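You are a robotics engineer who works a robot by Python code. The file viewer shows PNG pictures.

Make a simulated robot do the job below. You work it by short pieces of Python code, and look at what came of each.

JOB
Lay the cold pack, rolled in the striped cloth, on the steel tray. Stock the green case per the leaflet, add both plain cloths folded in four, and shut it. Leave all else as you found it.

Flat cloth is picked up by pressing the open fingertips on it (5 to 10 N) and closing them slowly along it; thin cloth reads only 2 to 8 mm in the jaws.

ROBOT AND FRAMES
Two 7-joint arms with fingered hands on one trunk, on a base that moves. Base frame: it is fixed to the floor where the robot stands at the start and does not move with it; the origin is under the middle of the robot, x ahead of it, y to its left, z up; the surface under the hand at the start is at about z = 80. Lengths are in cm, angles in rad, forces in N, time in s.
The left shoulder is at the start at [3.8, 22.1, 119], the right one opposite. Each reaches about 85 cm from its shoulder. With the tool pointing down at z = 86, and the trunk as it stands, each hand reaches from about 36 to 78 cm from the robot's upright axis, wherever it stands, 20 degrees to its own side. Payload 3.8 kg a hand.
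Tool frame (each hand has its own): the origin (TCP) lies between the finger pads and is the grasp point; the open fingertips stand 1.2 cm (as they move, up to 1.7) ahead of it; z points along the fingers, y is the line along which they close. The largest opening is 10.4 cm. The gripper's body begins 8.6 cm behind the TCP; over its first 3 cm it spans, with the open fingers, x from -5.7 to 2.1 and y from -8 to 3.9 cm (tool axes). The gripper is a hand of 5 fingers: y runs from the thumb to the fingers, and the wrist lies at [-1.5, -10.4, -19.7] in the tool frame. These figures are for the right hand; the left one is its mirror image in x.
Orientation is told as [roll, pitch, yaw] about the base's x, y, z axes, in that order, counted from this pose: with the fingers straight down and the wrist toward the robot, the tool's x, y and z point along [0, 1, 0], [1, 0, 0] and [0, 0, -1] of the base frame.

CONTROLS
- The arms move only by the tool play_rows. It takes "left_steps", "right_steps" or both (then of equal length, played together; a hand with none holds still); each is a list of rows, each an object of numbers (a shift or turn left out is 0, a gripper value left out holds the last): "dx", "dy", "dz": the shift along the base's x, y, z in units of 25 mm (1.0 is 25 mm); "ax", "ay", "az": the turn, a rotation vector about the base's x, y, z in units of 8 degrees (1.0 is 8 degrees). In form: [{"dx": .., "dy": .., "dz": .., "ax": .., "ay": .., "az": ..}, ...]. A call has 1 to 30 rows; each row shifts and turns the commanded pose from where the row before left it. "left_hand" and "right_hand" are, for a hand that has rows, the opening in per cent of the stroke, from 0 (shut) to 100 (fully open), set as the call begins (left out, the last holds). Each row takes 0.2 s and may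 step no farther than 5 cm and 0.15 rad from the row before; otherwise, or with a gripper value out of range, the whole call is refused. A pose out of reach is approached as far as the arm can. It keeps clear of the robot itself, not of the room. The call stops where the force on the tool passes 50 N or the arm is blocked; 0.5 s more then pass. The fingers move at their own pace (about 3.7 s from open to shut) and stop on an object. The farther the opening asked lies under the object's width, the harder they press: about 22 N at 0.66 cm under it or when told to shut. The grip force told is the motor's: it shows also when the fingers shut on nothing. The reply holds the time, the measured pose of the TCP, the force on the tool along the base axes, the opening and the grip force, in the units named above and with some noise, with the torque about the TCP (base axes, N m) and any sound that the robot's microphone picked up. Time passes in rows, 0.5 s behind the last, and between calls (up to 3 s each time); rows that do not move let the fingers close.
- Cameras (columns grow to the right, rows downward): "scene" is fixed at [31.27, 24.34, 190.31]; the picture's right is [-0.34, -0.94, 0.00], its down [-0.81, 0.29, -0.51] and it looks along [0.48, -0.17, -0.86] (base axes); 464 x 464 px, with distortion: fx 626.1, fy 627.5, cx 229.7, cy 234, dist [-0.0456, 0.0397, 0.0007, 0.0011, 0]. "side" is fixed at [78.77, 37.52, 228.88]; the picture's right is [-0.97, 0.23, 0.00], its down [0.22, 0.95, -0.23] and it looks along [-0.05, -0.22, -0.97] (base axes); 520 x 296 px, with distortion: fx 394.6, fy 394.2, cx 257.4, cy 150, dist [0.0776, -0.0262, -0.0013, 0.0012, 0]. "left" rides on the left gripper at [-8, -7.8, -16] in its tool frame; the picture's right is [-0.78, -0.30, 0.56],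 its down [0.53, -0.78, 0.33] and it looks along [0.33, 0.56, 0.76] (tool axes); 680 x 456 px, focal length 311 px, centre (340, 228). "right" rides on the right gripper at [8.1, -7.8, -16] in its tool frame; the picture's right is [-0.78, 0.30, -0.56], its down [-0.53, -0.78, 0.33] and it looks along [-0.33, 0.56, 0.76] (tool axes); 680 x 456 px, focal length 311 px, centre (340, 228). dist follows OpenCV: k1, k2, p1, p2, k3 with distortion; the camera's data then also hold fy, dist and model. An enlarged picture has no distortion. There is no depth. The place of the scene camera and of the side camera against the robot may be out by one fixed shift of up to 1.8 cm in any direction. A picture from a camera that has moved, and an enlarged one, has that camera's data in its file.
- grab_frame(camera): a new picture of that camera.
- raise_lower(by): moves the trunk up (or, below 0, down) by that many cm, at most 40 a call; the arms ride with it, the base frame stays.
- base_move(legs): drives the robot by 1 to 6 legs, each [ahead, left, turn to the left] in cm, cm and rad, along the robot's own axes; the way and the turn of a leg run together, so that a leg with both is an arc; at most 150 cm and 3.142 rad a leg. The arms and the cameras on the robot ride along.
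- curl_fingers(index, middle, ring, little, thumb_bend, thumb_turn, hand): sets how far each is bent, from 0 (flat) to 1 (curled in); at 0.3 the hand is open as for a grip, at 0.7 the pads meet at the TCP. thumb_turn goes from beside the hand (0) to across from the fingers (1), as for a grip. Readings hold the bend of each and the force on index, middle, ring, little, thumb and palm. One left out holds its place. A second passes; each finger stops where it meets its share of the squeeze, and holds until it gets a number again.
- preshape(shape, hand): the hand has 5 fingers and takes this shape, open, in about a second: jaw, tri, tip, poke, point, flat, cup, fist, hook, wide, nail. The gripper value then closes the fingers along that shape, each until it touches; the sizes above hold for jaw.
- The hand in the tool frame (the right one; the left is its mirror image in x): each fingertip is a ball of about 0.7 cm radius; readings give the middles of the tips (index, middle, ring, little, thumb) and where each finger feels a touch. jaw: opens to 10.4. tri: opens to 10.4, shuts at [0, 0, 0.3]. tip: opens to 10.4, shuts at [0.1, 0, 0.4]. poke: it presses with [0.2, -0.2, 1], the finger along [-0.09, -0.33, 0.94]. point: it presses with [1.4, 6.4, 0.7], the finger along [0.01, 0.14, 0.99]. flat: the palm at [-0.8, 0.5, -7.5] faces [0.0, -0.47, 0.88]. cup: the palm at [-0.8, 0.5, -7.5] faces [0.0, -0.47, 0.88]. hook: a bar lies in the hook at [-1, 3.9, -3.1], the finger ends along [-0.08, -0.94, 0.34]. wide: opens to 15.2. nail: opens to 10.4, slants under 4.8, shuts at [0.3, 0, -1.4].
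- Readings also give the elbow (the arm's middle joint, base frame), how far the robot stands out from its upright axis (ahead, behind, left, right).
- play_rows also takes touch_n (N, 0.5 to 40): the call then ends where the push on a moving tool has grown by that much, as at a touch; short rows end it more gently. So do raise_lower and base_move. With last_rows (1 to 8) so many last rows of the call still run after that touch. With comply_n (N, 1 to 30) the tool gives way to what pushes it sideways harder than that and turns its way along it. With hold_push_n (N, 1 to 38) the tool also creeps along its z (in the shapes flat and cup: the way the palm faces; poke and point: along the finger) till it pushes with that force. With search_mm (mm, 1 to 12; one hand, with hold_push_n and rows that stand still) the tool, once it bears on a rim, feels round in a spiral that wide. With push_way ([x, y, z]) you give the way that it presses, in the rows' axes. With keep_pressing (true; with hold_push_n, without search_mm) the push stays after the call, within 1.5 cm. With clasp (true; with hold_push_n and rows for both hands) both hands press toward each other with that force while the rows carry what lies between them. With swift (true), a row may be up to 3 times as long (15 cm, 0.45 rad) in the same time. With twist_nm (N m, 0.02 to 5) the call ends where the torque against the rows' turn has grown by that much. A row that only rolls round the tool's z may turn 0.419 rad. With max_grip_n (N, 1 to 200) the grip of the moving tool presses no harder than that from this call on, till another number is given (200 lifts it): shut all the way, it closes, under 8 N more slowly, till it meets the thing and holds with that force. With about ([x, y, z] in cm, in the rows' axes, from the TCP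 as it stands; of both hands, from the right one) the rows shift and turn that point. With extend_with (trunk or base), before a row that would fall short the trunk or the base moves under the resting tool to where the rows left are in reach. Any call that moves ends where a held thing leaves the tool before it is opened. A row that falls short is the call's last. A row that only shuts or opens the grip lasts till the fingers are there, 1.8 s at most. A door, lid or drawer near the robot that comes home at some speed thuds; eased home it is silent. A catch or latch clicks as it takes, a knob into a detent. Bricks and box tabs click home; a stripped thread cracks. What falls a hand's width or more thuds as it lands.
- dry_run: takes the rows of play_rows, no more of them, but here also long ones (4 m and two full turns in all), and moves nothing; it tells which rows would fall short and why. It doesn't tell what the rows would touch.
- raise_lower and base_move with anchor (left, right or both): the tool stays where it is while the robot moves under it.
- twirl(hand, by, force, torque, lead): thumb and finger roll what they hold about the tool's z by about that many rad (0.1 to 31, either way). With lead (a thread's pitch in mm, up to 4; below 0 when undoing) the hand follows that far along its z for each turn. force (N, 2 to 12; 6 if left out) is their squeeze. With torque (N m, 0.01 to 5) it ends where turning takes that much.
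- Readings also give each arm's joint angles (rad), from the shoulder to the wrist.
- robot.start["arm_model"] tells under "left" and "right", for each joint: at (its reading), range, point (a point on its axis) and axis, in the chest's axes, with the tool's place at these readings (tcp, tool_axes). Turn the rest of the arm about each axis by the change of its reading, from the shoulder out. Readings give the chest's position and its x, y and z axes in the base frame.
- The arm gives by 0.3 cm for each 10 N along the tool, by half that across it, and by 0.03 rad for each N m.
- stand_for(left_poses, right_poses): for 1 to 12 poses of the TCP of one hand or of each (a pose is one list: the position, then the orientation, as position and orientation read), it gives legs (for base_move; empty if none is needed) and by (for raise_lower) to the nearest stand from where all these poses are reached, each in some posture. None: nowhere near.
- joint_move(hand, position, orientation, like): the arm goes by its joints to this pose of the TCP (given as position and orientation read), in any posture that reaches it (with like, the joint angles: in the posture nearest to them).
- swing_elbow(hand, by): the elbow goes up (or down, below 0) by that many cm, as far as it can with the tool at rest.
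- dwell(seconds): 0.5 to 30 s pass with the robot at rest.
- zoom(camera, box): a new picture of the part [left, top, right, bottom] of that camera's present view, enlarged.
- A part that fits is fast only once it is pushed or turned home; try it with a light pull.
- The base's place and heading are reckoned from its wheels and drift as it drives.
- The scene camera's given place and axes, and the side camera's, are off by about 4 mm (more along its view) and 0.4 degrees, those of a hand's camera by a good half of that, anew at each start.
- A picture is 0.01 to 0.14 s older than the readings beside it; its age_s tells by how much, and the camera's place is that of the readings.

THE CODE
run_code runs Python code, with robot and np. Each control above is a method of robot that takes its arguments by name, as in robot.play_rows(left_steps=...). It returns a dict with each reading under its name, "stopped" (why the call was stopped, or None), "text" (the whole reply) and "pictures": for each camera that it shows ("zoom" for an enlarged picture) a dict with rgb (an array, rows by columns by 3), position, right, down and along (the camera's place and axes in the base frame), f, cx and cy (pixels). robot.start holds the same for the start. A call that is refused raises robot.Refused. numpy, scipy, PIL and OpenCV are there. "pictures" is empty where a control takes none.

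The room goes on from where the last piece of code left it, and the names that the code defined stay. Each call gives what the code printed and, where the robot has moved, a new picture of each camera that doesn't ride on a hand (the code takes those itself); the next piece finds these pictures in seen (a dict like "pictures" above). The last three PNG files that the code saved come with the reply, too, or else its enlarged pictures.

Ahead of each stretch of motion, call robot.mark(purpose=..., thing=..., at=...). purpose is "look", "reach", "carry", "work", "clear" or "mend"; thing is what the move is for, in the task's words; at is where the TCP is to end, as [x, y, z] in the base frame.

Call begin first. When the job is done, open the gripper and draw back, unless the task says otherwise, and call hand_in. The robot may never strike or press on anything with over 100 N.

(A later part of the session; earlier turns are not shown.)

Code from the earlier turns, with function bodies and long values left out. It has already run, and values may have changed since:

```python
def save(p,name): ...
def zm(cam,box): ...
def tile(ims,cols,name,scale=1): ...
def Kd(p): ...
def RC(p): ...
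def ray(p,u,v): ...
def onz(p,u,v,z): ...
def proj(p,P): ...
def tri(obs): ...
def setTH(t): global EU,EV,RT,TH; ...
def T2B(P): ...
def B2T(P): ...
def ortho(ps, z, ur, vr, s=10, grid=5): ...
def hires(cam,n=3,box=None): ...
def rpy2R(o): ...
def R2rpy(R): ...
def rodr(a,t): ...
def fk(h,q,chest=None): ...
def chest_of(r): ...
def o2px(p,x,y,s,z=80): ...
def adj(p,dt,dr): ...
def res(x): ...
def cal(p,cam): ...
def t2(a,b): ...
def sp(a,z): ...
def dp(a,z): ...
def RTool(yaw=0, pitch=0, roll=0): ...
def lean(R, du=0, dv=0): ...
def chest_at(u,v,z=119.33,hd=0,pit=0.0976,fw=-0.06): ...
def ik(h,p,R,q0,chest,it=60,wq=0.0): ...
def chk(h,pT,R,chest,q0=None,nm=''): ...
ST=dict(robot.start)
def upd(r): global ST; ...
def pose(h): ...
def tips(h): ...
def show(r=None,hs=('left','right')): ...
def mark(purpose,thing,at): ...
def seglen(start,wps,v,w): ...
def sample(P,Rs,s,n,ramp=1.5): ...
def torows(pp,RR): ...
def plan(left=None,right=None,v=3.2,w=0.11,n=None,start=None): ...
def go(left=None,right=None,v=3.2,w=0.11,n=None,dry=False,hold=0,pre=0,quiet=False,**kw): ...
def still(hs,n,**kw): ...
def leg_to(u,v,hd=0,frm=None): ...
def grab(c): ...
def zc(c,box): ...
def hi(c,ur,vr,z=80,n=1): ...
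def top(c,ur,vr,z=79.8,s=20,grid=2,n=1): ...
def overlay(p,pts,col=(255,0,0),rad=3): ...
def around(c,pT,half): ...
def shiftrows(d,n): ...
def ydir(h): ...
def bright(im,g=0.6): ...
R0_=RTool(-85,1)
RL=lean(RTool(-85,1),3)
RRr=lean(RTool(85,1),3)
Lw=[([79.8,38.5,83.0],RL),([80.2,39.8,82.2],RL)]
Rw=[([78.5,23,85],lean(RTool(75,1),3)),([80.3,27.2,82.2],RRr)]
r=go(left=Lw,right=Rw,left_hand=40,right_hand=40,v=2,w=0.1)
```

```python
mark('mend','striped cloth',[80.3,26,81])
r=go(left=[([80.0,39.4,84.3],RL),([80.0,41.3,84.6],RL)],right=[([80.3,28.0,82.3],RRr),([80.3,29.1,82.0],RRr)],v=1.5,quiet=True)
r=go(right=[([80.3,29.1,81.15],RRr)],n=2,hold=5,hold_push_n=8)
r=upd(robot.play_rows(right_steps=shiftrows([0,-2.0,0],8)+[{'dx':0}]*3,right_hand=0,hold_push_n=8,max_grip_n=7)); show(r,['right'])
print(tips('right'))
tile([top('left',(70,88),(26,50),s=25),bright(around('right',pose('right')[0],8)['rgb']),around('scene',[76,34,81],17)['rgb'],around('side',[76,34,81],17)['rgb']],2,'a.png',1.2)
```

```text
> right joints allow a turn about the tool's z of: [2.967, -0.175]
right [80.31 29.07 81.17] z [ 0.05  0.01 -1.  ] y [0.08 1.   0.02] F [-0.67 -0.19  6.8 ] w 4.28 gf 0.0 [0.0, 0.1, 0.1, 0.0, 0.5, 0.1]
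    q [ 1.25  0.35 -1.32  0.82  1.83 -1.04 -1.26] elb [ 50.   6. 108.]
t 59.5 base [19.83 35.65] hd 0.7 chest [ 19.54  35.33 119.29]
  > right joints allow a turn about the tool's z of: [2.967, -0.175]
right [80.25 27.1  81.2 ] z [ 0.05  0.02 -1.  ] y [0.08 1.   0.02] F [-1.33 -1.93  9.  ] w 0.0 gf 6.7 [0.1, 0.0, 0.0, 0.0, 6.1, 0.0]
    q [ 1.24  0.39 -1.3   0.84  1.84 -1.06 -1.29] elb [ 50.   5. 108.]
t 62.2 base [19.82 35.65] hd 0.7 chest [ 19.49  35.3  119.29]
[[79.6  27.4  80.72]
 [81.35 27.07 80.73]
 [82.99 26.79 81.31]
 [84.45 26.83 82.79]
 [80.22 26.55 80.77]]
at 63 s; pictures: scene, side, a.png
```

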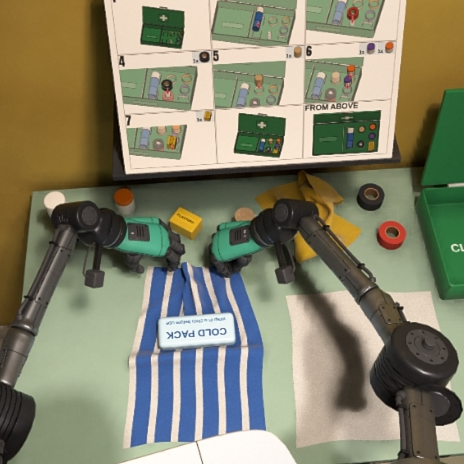

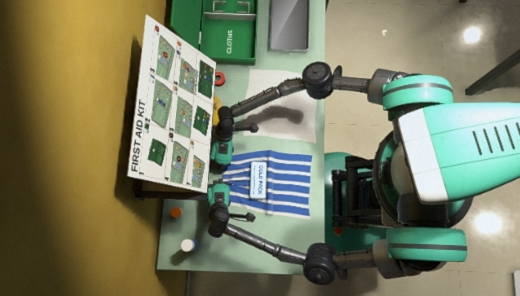

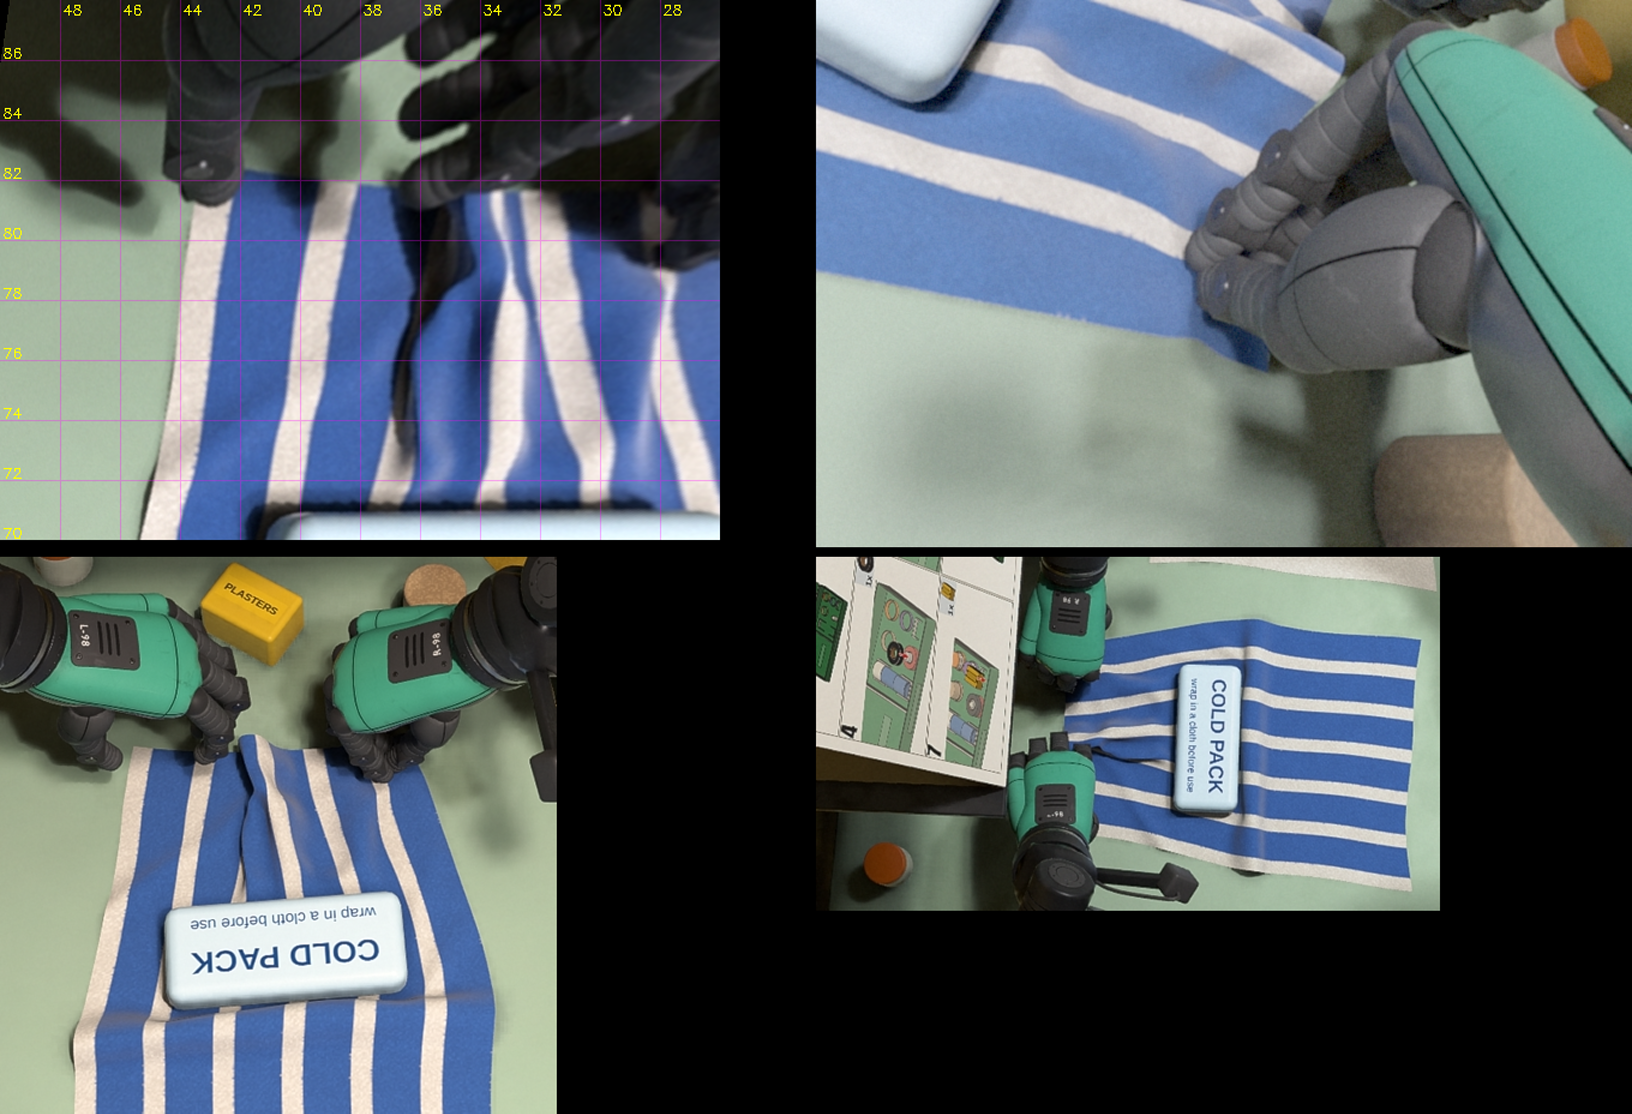

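```python
mark('mend','striped cloth',[53.6,28,81])
r=go(left=[([78.5,42.5,85.6],RTool(-80,1))],right=[([79.8,27.2,84.0],RRr),([78.5,27.6,86.0],RTool(80,1))],v=2,right_hand=45,quiet=True)
r=upd(robot.base_move(legs=[leg_to(3.5,35.5)])); show(r)
tile([top('scene',(40,88),(18,52),s=18,n=2),top('side',(40,88),(18,52),s=18,n=2)],2,'a.png')
tile([top('left',(40,70),(18,52),s=18),top('right',(40,70),(18,52),s=18)],2,'b.png')
ch=chest_of(ST)
for yaw,pit in [(30,75),(40,75),(30,60),(20,80)]:
    chk('right',[41.5,25.5,80.7],RTool(yaw,pit),ch,ST['right_joint angles'],(yaw,pit))
```

```text
left [62.21 41.59 85.46] z [-0.   -0.02 -1.  ] y [ 0.16 -0.99  0.02] F [ 0.33 -0.43  0.  ] w 4.2 gf 0.0 [0.1, 0.0, 0.1, 0.0, 0.0, 0.0]
    q [ 1.01  0.29 -0.72  1.04  1.28 -1.34 -1.03] elb [ 31.  64. 103.]
right [61.97 26.7  85.43] z [ 0.    0.02 -1.  ] y [0.18 0.98 0.02] F [ 0.03 -0.1  -0.1 ] w 4.61 gf 0.1 [0.1, 0.1, 0.1, 0.0, 0.0, 0.1]
    q [ 1.27  0.51 -1.3   1.09  1.79 -1.06 -1.02] elb [ 32.   1. 109.]
t 66.0 base [ 3.3  35.36] hd -0.5 chest [  3.23  35.23 119.3 ]
(30, 75) right [41.5 25.5 80.7] err 0.0 0.00 q [-0.05  0.76 -0.89  1.66  0.74  1.02 -0.32] margin 0.85 j4 elb [ 6. -5. 96.] wr [23. 13. 76.]
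(40, 75) right [41.5 25.5 80.7] err 0.0 0.00 q [-0.34 -0.14  0.2   1.62  2.18 -1.2  -2.23] margin 0.26 j2 elb [-2. 17. 91.] wr [26. 10. 76.]
(30, 60) right [41.5 25.5 80.7] err 0.0 0.00 q [-0.53 -0.11  0.07  1.92  2.05 -0.75 -2.16] margin 0.29 j2 elb [-8. 16. 94.] wr [23. 13. 82.]
(20, 80) right [41.5 25.5 80.7] err 0.0 0.00 q [-0.14  0.59 -0.8   1.59  0.69  1.12 -0.42] margin 0.89 j6 elb [ 3. -1. 94.] wr [22. 17. 74.]
at 66 s; pictures: scene, side, a.png, b.png
```

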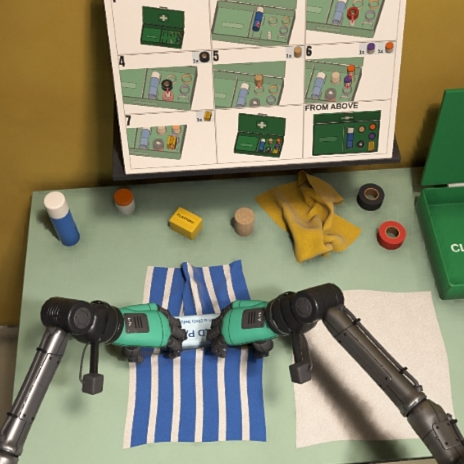

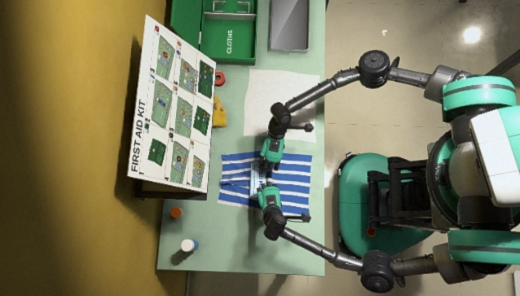

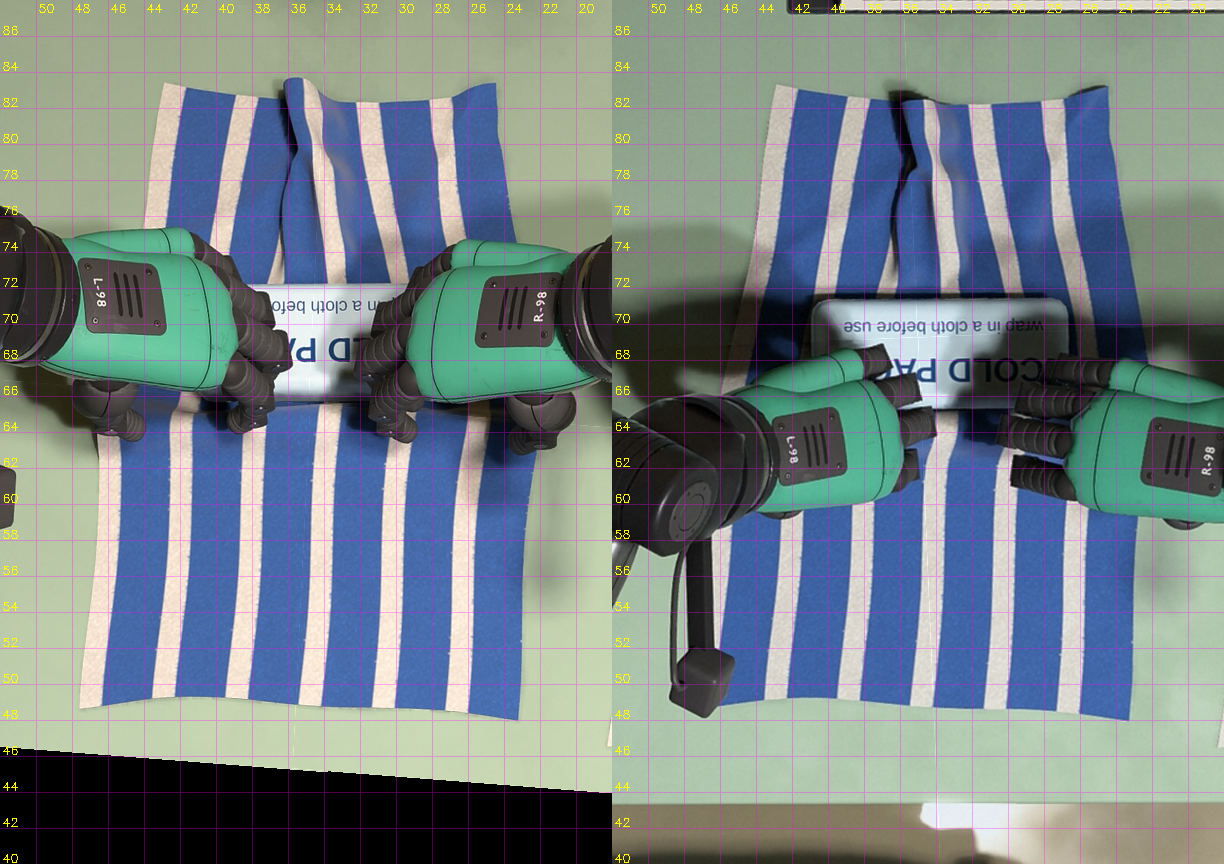

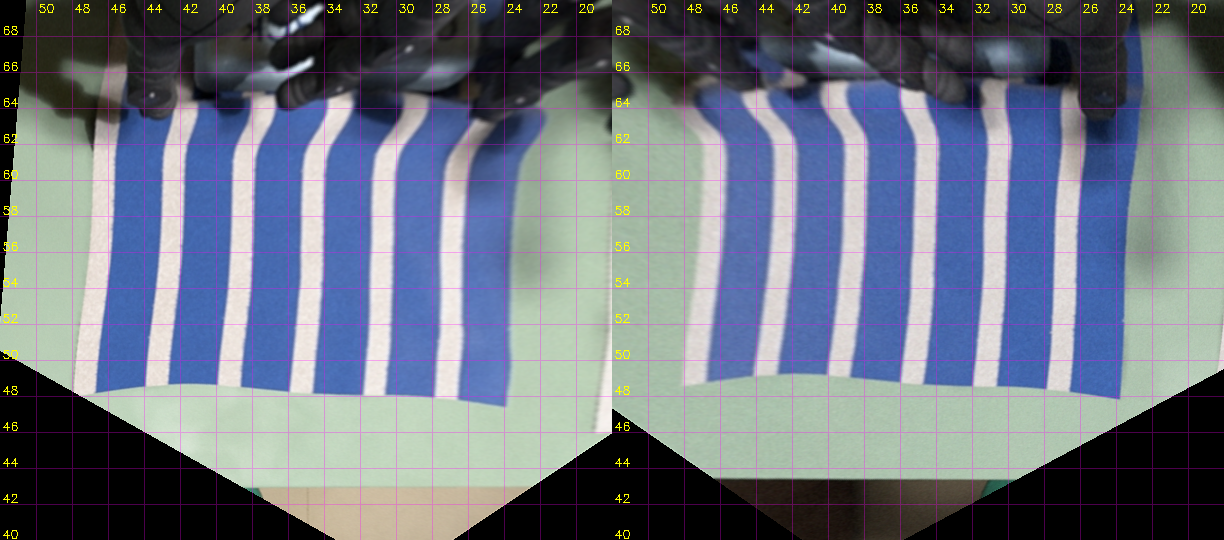

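```python
RL=RTool(-65,1.5); RRr=RTool(65,1.5)
mark('reach','striped cloth',[53.5,27.8,81])
r=go(left=[([56,43.6,84.6],RTool(-68,1.5)),([53.8,44.1,81.6],RL)],right=[([55.7,27.6,84.6],RTool(68,1.5)),([53.5,27.8,81.6],RRr)],v=2.2,quiet=True)
r=still(['left','right'],5,hold_push_n=7)
mark('work','striped cloth',[45.6,27.5,81])
r=upd(robot.play_rows(left_steps=shiftrows([-8.6,-0.3,0],12),right_steps=shiftrows([-7.9,-0.3,0],12),hold_push_n=6)); show(r)
tile([top('scene',(36,84),(18,52),s=16,n=2),top('side',(36,84),(18,52),s=16,n=2)],2,'a.png')
tile([around('left',pose('left')[0],12)['rgb'],around('right',pose('right')[0],12)['rgb']],2,'b.png')
```

```text
> left joints allow a turn about the tool's z of: [2.443, -2.618]
  > right joints allow a turn about the tool's z of: [3.316, -2.443]
left [53.75 44.08 81.02] z [ 0.02 -0.02 -1.  ] y [ 0.42 -0.91  0.02] F [0.39 0.11 7.6 ] w 4.28 gf 0.0 [0.0, 0.1, 0.1, 0.1, 0.8, 0.1]
    q [ 0.63  0.56 -0.67  1.62  1.1  -1.14 -0.59] elb [22. 71. 98.]
right [53.44 27.84 81.12] z [ 0.01  0.02 -1.  ] y [0.42 0.91 0.02] F [-0.09 -1.17  7.4 ] w 4.71 gf 0.1 [0.0, 0.1, 0.1, 0.0, 1.9, 0.0]
    q [ 1.17  0.77 -1.43  1.62  1.45 -0.74 -0.41] elb [ 27.  -5. 108.]
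t 69.3 base [ 3.31 35.36] hd -0.5 chest [  3.01  35.24 119.21]
  > left joints allow a turn about the tool's z of: [2.967, -2.443]
  > right joints allow a turn about the tool's z of: [2.793, -2.967]
left [45.18 43.74 81.15] z [ 0.02 -0.02 -1.  ] y [ 0.42 -0.91  0.02] F [ 2.11 -0.86  6.2 ] w 4.18 gf 0.1 [0.1, 0.0, 0.0, 0.0, 0.6, 0.0]
    q [ 0.41  0.72 -0.65  1.97  1.02 -1.1  -0.42] elb [17. 75. 98.]
right [45.72 27.5  81.19] z [ 0.01  0.02 -1.  ] y [0.42 0.91 0.02] F [2.28 0.01 8.9 ] w 4.59 gf 0.0 [0.0, 0.1, 0.0, 0.0, 3.3, 0.0]
    q [ 1.09  0.94 -1.46  1.94  1.23 -0.7  -0.18] elb [ 24.  -9. 108.]
t 72.2 base [ 3.31 35.36] hd -0.5 chest [  3.07  35.24 119.21]
at 72 s; pictures: scene, side, a.png, b.png
```

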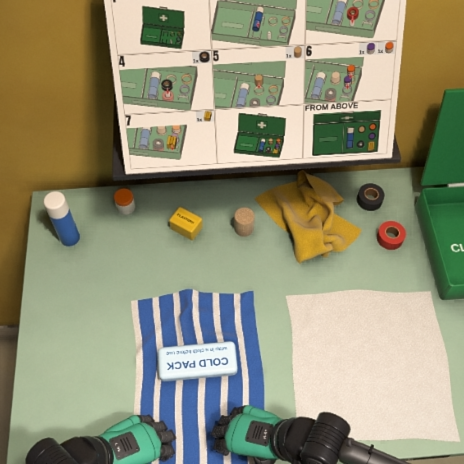

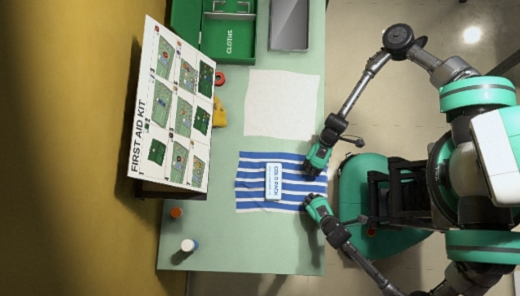

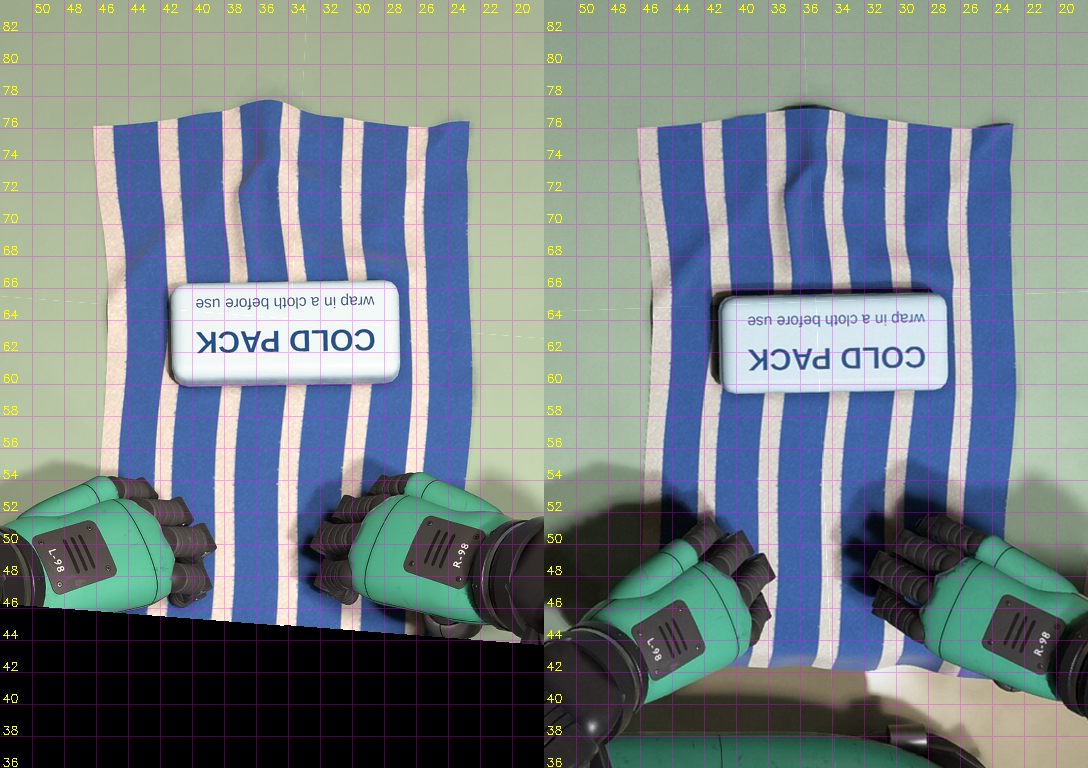

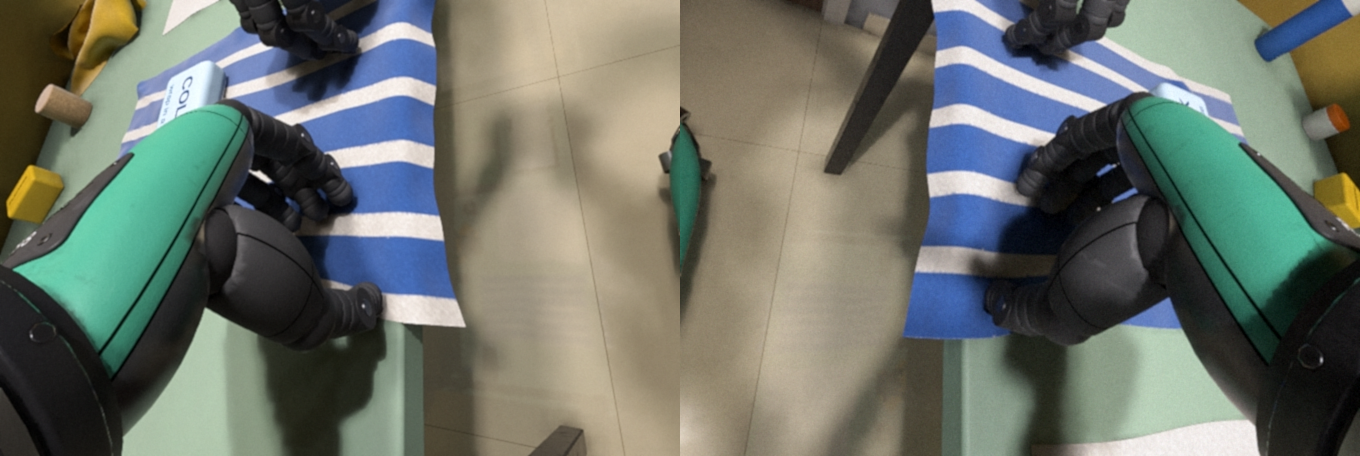

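```python
def simpath(h,wps,ch=None,q=None,v=3.2,w=0.11,every=2,start=None):
    ch=ch or chest_of(ST); q=np.array(ST[h+'_joint angles'] if q is None else q)
    pp,RR=plan(**{h:wps},v=v,w=w,start=start)[h]
    for i,(p,R) in enumerate(zip(pp,RR)):
        q,ep,er,P=ik(h,T2B(p),R,q,ch,30,0.0)
        if i%every==0 or i==len(pp)-1: print(i,p,'e %.1f %.2f'%(ep,er),q,'elb',B2T(P[3]).round(),'wr',B2T(P[5]).round())
    return q
RP=RTool(1.4,1.5)
Lw=[([44.5,44.5,84.8],RTool(-60,8)),([39.5,47,85],RTool(-42,42)),([36.5,48,81],RTool(-28,75))]
Rw=[([47,28,85],RTool(56,1.5)),([56,32.5,86.2],RTool(22,1.5)),([62.6,35.0,85.2],RP)]
simpath('left',Lw); simpath('right',Rw)
go(left=Lw,right=Rw,dry=True)
```

```text
0 [45.18 43.74 81.15] e 0.0 0.00 [ 0.42  0.72 -0.65  1.97  1.02 -1.1  -0.42] elb [17. 75. 98.] wr [ 42.  54. 101.]
2 [44.53 44.48 84.79] e 0.0 0.00 [ 0.32  0.81 -0.54  2.11  1.06 -1.02 -0.34] elb [14. 77. 99.] wr [ 39.  57. 103.]
4 [43.08 45.41 84.92] e 0.0 0.00 [ 0.04  0.91 -0.4   2.21  1.04 -0.71 -0.34] elb [  9.  80. 100.] wr [ 35.  59. 100.]
6 [41.35 46.25 84.98] e 0.0 0.00 [-0.25  0.97 -0.28  2.27  1.04 -0.36 -0.39] elb [  4.  81. 102.] wr [30. 61. 97.]
8 [39.76 46.9  85.  ] e 0.0 0.00 [-0.42  1.06 -0.3   2.27  1.11  0.04 -0.47] elb [  2.  82. 104.] wr [26. 62. 93.]
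10 [38.56 47.36 84.6 ] e 0.0 0.00 [-0.42  1.1  -0.47  2.19  1.    0.43 -0.43] elb [  2.  83. 105.] wr [22. 62. 89.]
12 [37.5  47.74 83.24] e 0.0 0.00 [-0.38  0.99 -0.61  2.03  0.81  0.74 -0.37] elb [  1.  81. 102.] wr [20. 61. 83.]
14 [36.63 47.98 81.34] e 0.0 0.00 [-0.32  0.83 -0.7   1.8   0.67  1.02 -0.31] elb [ 1. 78. 99.] wr [18. 60. 77.]
15 [36.5 48.  81. ] e 0.0 0.00 [-0.31  0.8  -0.72  1.76  0.65  1.07 -0.3 ] elb [ 1. 77. 98.] wr [18. 60. 76.]
0 [45.72 27.5  81.19] e 0.0 0.00 [ 1.1   0.94 -1.46  1.94  1.24 -0.71 -0.18] elb [ 24.  -9. 109.] wr [ 42.  17. 101.]
2 [46.77 27.91 84.78] e 0.0 0.00 [ 1.13  0.95 -1.41  2.01  1.12 -0.78  0.08] elb [ 24.  -9. 109.] wr [ 42.  18. 104.]
4 [49.27 29.11 85.67] e 0.0 0.00 [ 1.13  0.87 -1.38  1.99  0.92 -0.86  0.4 ] elb [ 25.  -7. 109.] wr [ 43.  20. 105.]
6 [52.61 30.87 86.08] e 0.0 0.00 [ 1.13  0.74 -1.35  1.9   0.77 -0.98  0.65] elb [ 27.  -5. 107.] wr [ 44.  24. 106.]
8 [56.18 32.58 86.2 ] e 0.0 0.00 [ 1.14  0.6  -1.34  1.77  0.65 -1.1   0.85] elb [ 30.  -1. 107.] wr [ 47.  27. 106.]
10 [59.92 34.05 85.78] e 0.0 0.00 [ 1.16  0.44 -1.32  1.58  0.56 -1.19  1.02] elb [ 31.   3. 106.] wr [ 49.  31. 105.]
12 [62.6 35.  85.2] e 0.0 0.00 [ 1.17  0.32 -1.32  1.41  0.51 -1.23  1.11] elb [ 32.   7. 106.] wr [ 52.  33. 105.]
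15 rows; ['every row is in reach']
at 72 s; pictures: scene, side
```

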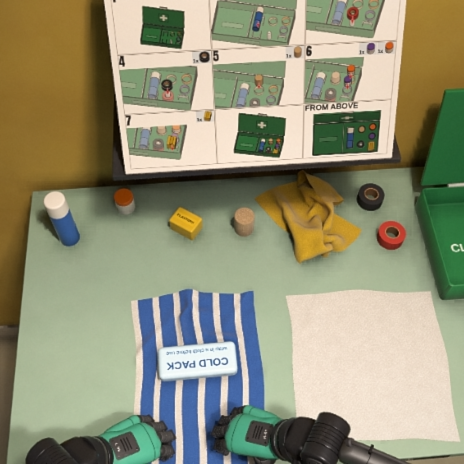

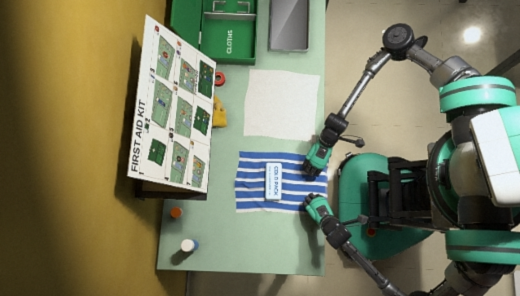

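```python
def cmdpose(h):
    p,R=pose(h); F=B2T(ST[h+'_contact_force'])
    if F[2]>3: p=p-np.array([0,0,0.057*F[2]])
    return p,R
_plan=plan
def plan(left=None,right=None,v=3.2,w=0.11,n=None,start=None):
    return _plan(left,right,v,w,n,start or {h:cmdpose(h) for h in('left','right')})
mark('reach','cold pack',[62.6,35,81.8])
r=go(left=Lw,right=Rw,left_hand=55,right_hand=76)
print(tips('right'))
tile([grab('left')['rgb'],overlay(grab('right'),tips('right')),top('right',(54,72),(22,48),z=79.8,s=25),top('side',(36,72),(18,52),s=12)],2,'a.png')
```

```text
> left joints allow a turn about the tool's z of: [2.094, -0.349]
  > right joints allow a turn about the tool's z of: [1.396, -1.745]
left [36.43 48.06 81.01] z [ 0.85 -0.46 -0.26] y [ 0.23 -0.12  0.97] F [-0.15 -2.43 -1.6 ] w 5.76 gf 0.1 [0.1, 0.1, 0.1, 0.0, 0.0, 0.0]
    q [-0.31  0.8  -0.72  1.75  0.64  1.08 -0.29] elb [ 1. 77. 98.]
right [62.42 35.02 85.33] z [ 0.03  0.01 -1.  ] y [1.   0.01 0.03] F [ 0.1   0.03 -0.2 ] w 7.75 gf 0.1 [0.0, 0.0, 0.1, 0.1, 0.0, 0.0]
    q [ 1.15  0.32 -1.29  1.43  0.48 -1.25  1.11] elb [ 32.   7. 106.]
t 75.9 base [ 3.31 35.36] hd -0.5 chest [  3.13  35.24 119.29]
[[66.99 35.68 85.18]
 [67.05 33.98 85.09]
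 [67.05 32.44 85.32]
 [67.   30.93 86.76]
 [57.62 34.99 84.91]]
at 76 s; pictures: scene, side, a.png
```

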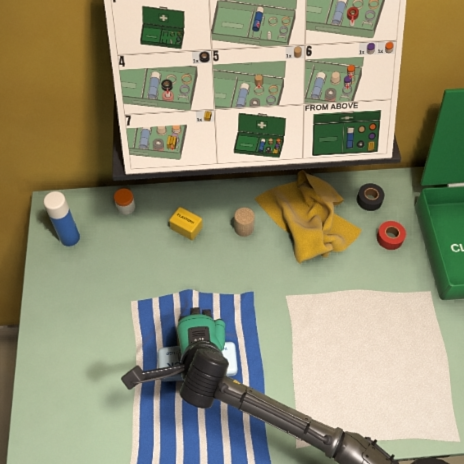

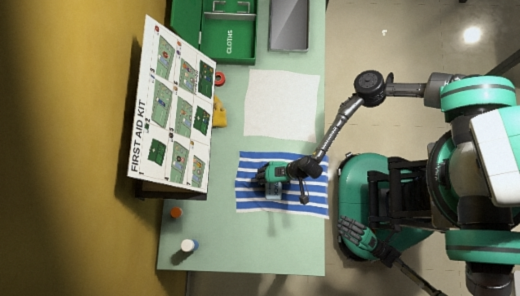

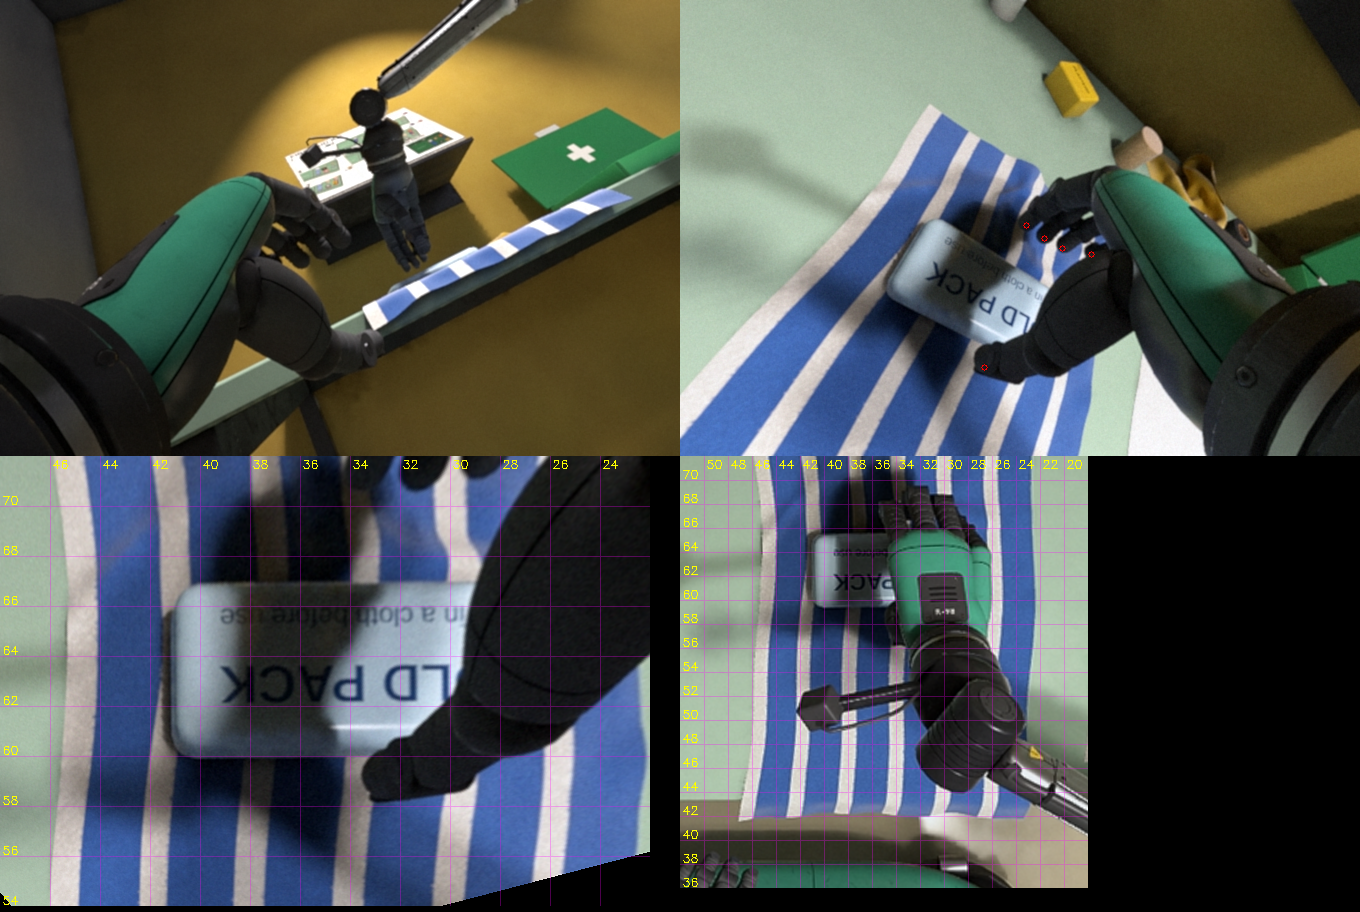

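```python
r=go(right=[([62.7,35.0,81.9],RP)],v=1.5,quiet=True)
r=still(['right'],3,right_hand=0,max_grip_n=16)
assert 4.8<ST['right_grip_width']<6.3
mark('carry','cold pack',[53.4,35.5,81.9])
RQ=RTool(0,1.5)
r=go(right=[([61.8,35.1,83.6],RP),([54.3,35.5,83.6],RQ),([53.4,35.5,82.4],RQ)],v=2.2)
r=go(right=[([53.4,35.5,81.6],RQ)],v=0.5,touch_n=2.5)
mark('reach','striped cloth',[36.5,23,81])
r=go(right=[([53.0,35.2,85.6],RQ)],pre=1,right_hand=68,v=2.2,quiet=True)
Rw=[([46,30,87.2],RTool(14,22)),([39.5,25,85.5],RTool(24,50)),([36.5,23.3,80.5],RTool(28,75))]
go(right=Rw,dry=True)
r=go(right=Rw,right_hand=55)
A=grab('left'); B=grab('right')
tile([bright(A['rgb']),bright(B['rgb']),top('scene',(36,80),(18,52),s=12),top('side',(36,80),(18,52),s=12)],2,'a.png')
ZL=around('left',[42,47,78.5],5); ZR=around('right',[42,23.5,78.5],5); ZD=around('side',[42,35,79],14)
tile([bright(ZL['rgb']),bright(ZR['rgb']),ZD['rgb']],2,'b.png')
```

```text
> right joints allow a turn about the tool's z of: [1.222, -1.571]
right [62.68 34.96 81.83] z [ 0.02  0.   -1.  ] y [1.   0.03 0.02] F [-0.1  -0.03  0.1 ] w 5.34 gf 16.2 [7.9, 4.5, 2.8, 0.0, 15.4, 0.0]
    q [ 1.13  0.3  -1.33  1.35  0.46 -1.16  1.11] elb [ 32.   7. 105.]
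t 79.3 base [ 3.31 35.36] hd -0.5 chest [  3.13  35.25 119.27]
  > right joints allow a turn about the tool's z of: [2.094, -2.793]
right [53.44 35.57 82.42] z [ 0.03 -0.   -1.  ] y [1.   0.   0.03] F [-0.1  -0.03 -1.9 ] w 5.3 gf 15.9 [7.8, 4.5, 2.9, 0.0, 15.3, 0.0]
    q [ 1.05  0.43 -1.39  1.75  0.35 -1.38  1.32] elb [ 30.   4. 103.]
t 81.1 base [ 3.31 35.36] hd -0.5 chest [  3.17  35.25 119.27]
STOPPED: stopped in row 4 (right hand): the force on the tool changed by as much as was asked; the commanded pose now lies on the row's line, as far along as the tool got
  > right joints allow a turn about the tool's z of: [2.094, -2.793]
  > stopped in row 4 (right hand): the force on the tool changed by as much as was asked; the commanded pose now lies on the row's line, as far along as the tool got
right [53.43 35.47 81.87] z [ 0.03 -0.   -1.  ] y [ 1.   -0.    0.03] F [-0.15  0.17 -1.7 ] w 5.24 gf 15.8 [7.8, 4.6, 3.5, 0.1, 15.8, 0.0]
    q [ 1.04  0.43 -1.39  1.74  0.34 -1.38  1.32] elb [ 30.   4. 103.]
t 82.5 base [ 3.31 35.36] hd -0.5 chest [  3.14  35.24 119.27]
15 rows; ['every row is in reach']
  > right joints allow a turn about the tool's z of: [0.175, -2.793]
right [36.44 23.39 80.48] z [ 0.85  0.45 -0.26] y [0.23 0.13 0.97] F [-0.09 -0.44  0.2 ] w 5.7 gf 0.1 [0.1, 0.0, 0.0, 0.0, 0.0, 0.1]
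    q [ 0.49  0.95 -1.75  1.73 -1.94 -1.45  2.53] elb [ 14.  -9. 101.]
t 88.2 base [ 3.31 35.36] hd -0.5 chest [  3.12  35.23 119.26]
at 88 s; pictures: scene, side, a.png, b.png
```

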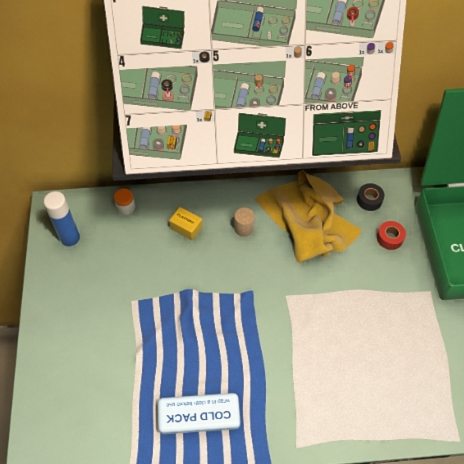

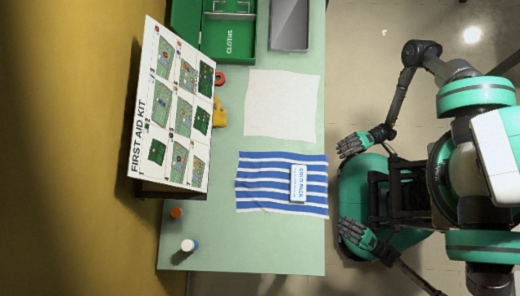

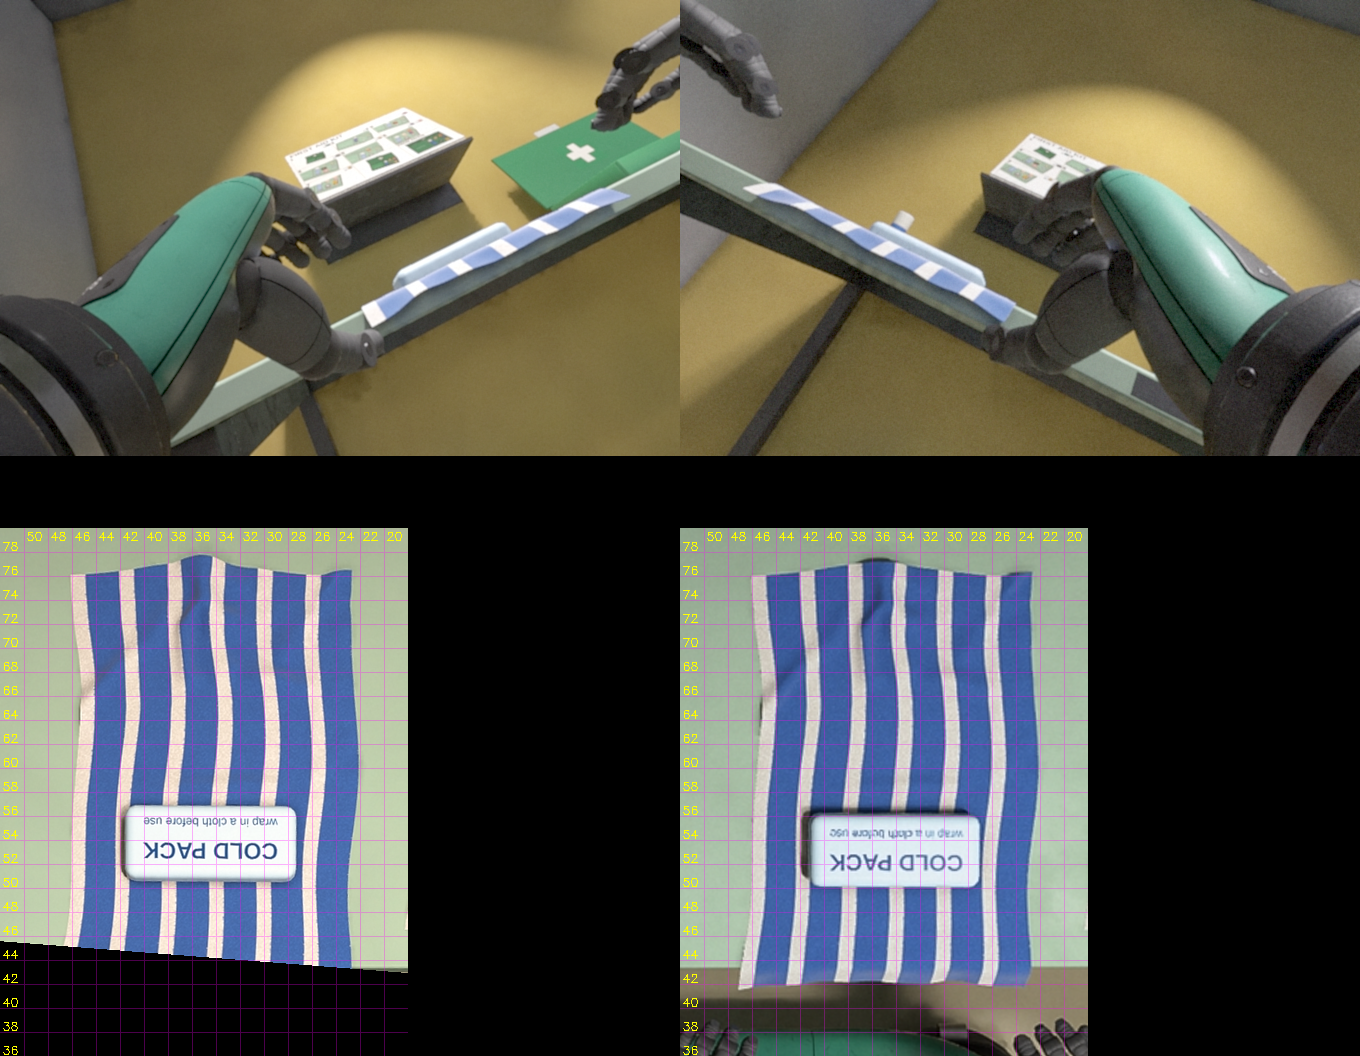

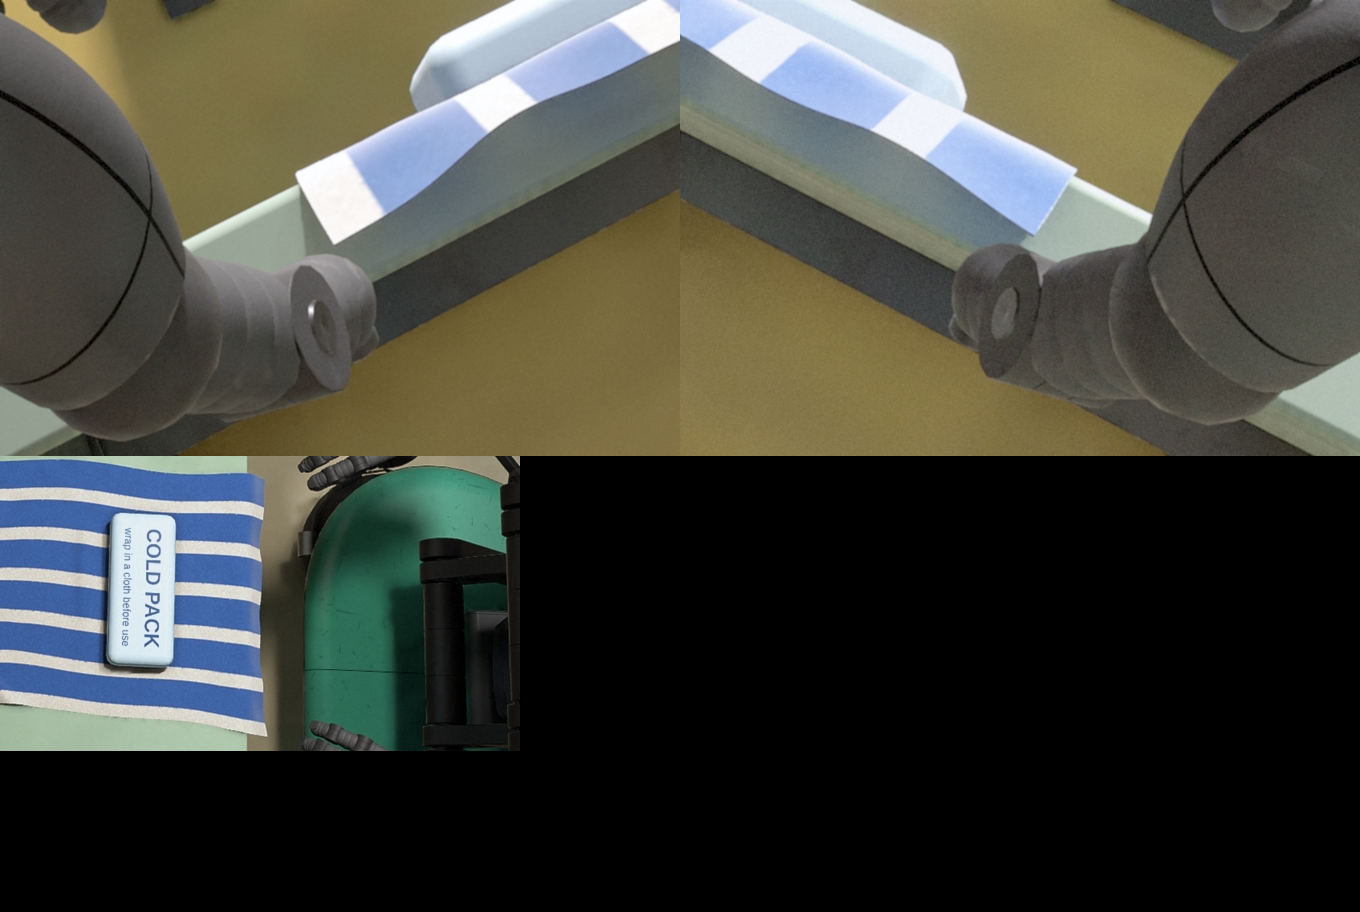

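```python
def onu(p,u,v,U):
    o,r=ray(p,u,v); o=B2T(o); r=B2T(r); return o+r*(U-o[0])/r[0]
print(B2T(tri([(ZL,335,244),(ZD,267,280)])[0]),B2T(tri([(ZR,352,236),(ZD,264,22)])[0]))
for U in(40.8,41.2): print('L corner',onu(ZL,335,244,U),'edge 2.5 in',onu(ZL,435,176,U+0.5))
for U in(41.3,41.7): print('R corner',onu(ZR,352,236,U),'edge 2.5 in',onu(ZR,262,170,U))
print('L table top',onu(ZL,290,188,43.0),'cloth',onu(ZL,296,173,43),'bottom',onu(ZL,400,266,43))
print('R table top',onu(ZR,400,178,43.4),'cloth',onu(ZR,396,168,43.4),'bottom',onu(ZR,265,268,43.4))
print(tips('left'),tips('right'))
tile([overlay(ZL,tips('left')),overlay(ZR,tips('right'))],2,'a.png')
```

```text
[41.28 47.19 78.25] [41.61 23.06 78.47]
L corner [40.8  47.35 78.23] edge 2.5 in [41.3  44.84 78.54]
L corner [41.2  47.31 78.24] edge 2.5 in [41.7  44.76 78.55]
R corner [41.3  23.17 78.42] edge 2.5 in [41.3  25.44 78.78]
R corner [41.7  23.19 78.45] edge 2.5 in [41.7  25.49 78.81]
L table top [43.   47.5  79.76] cloth [43.   47.24 79.99] bottom [43.   46.11 77.29]
R table top [43.4  22.85 80.15] cloth [43.4  23.03 80.31] bottom [43.4  24.66 77.12]
[[37.27 46.94 84.22]
 [38.15 48.36 84.34]
 [38.55 50.06 84.44]
 [38.33 51.92 84.97]
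 [35.8  48.39 77.34]] [[37.33 24.56 83.83]
 [38.13 23.06 83.8 ]
 [38.63 21.42 83.93]
 [38.36 19.64 84.21]
 [35.89 23.04 76.96]]
at 88 s; pictures: a.png
```

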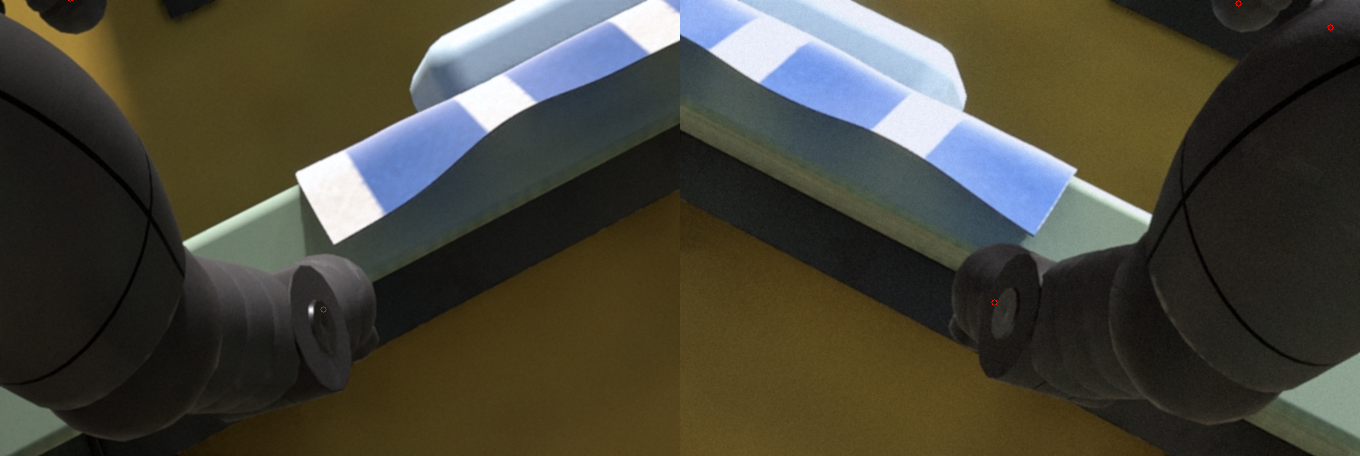

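```python
RL=RTool(-25,84); RRr=RTool(25,84)
Lw=[([40,46.6,80.4],RL),([41.9,45.9,80.7],RL)]; Rw=[([40.4,23.9,80.5],RRr),([42.3,24.6,80.9],RRr)]
go(left=Lw,right=Rw,dry=True)
mark('reach','striped cloth',[42.3,24.6,81])
r=go(left=Lw,right=Rw,v=1.2,touch_n=6)
print(tips('left'),tips('right'))
a=[bright(around('left',[42,46,79],5)['rgb']),bright(around('right',[42,24.5,79],5)['rgb'])]
if not r['stopped']:
    mark('work','striped cloth',[42.3,24.6,81.2])
    r=upd(robot.play_rows(left_steps=shiftrows([0,0,0.25],4)+[{'dx':0}]*7,right_steps=shiftrows([0,0,0.25],4)+[{'dx':0}]*7,left_hand=0,right_hand=0,max_grip_n=22)); show(r)
    print(tips('left'),tips('right'))
tile(a+[bright(around('left',[42,46,80],5)['rgb']),bright(around('right',[42,24.5,80],5)['rgb']),around('side',[42,35,79],16)['rgb']],2,'a.png')
```

```text
4 rows; ['every row is in reach']
  > left joints allow a turn about the tool's z of: [4.712, -0.175]
  > right joints allow a turn about the tool's z of: [0.175, -2.094]
left [41.89 45.89 80.74] z [ 0.9  -0.42 -0.1 ] y [ 0.1  -0.04  0.99] F [-0.54 -2.54 -1.7 ] w 5.76 gf 0.0 [0.0, 0.0, 0.0, 0.1, 0.1, 0.0]
    q [-0.11  0.58 -0.75  1.51  0.57  1.18 -0.24] elb [ 4. 72. 94.]
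right [42.29 24.53 80.84] z [ 0.9   0.42 -0.11] y [0.1  0.04 0.99] F [-0.72 -0.41  0.  ] w 5.7 gf 0.1 [0.0, 0.0, 0.1, 0.0, 0.3, 0.1]
    q [ 0.52  0.77 -1.67  1.5  -1.94 -1.53  2.61] elb [16. -5. 98.]
t 91.2 base [ 3.31 35.36] hd -0.5 chest [  3.12  35.23 119.26]
[[42.35 45.04 84.13]
 [43.12 46.52 84.26]
 [43.41 48.25 84.28]
 [43.   50.12 84.63]
 [41.79 45.9  77.02]] [[42.79 25.4  84.37]
 [43.51 23.86 84.32]
 [43.91 22.19 84.38]
 [43.47 20.45 84.31]
 [42.1  24.49 77.14]]
  > left joints allow a turn about the tool's z of: [4.712, -0.175]
  > right joints allow a turn about the tool's z of: [0.175, -2.094]
left [41.91 45.87 80.48] z [ 0.9  -0.42 -0.12] y [ 0.11 -0.05  0.99] F [ -3.11  -2.63 -11.6 ] w 0.0 gf 22.2 [0.0, 1.3, 1.8, 0.1, 26.1, 0.1]
    q [-0.12  0.59 -0.75  1.51  0.57  1.17 -0.24] elb [ 4. 72. 94.]
right [42.26 24.47 80.68] z [ 0.9   0.42 -0.12] y [0.11 0.05 0.99] F [-5.44 -1.72 -5.8 ] w 0.0 gf 22.1 [0.1, 1.4, 1.5, 0.1, 26.3, 0.1]
    q [ 0.52  0.78 -1.67  1.51 -1.94 -1.52  2.6 ] elb [16. -5. 98.]
t 96.3 base [ 3.31 35.36] hd -0.5 chest [  3.25  35.23 119.28]
[[41.38 45.66 79.18]
 [42.79 46.88 80.4 ]
 [43.13 48.3  80.37]
 [42.59 50.19 80.67]
 [42.08 45.74 77.79]] [[41.59 24.57 79.36]
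 [42.87 23.81 80.39]
 [43.27 21.99 80.45]
 [43.54 20.27 84.65]
 [42.27 24.56 77.88]]
at 96 s; pictures: scene, side, a.png
```

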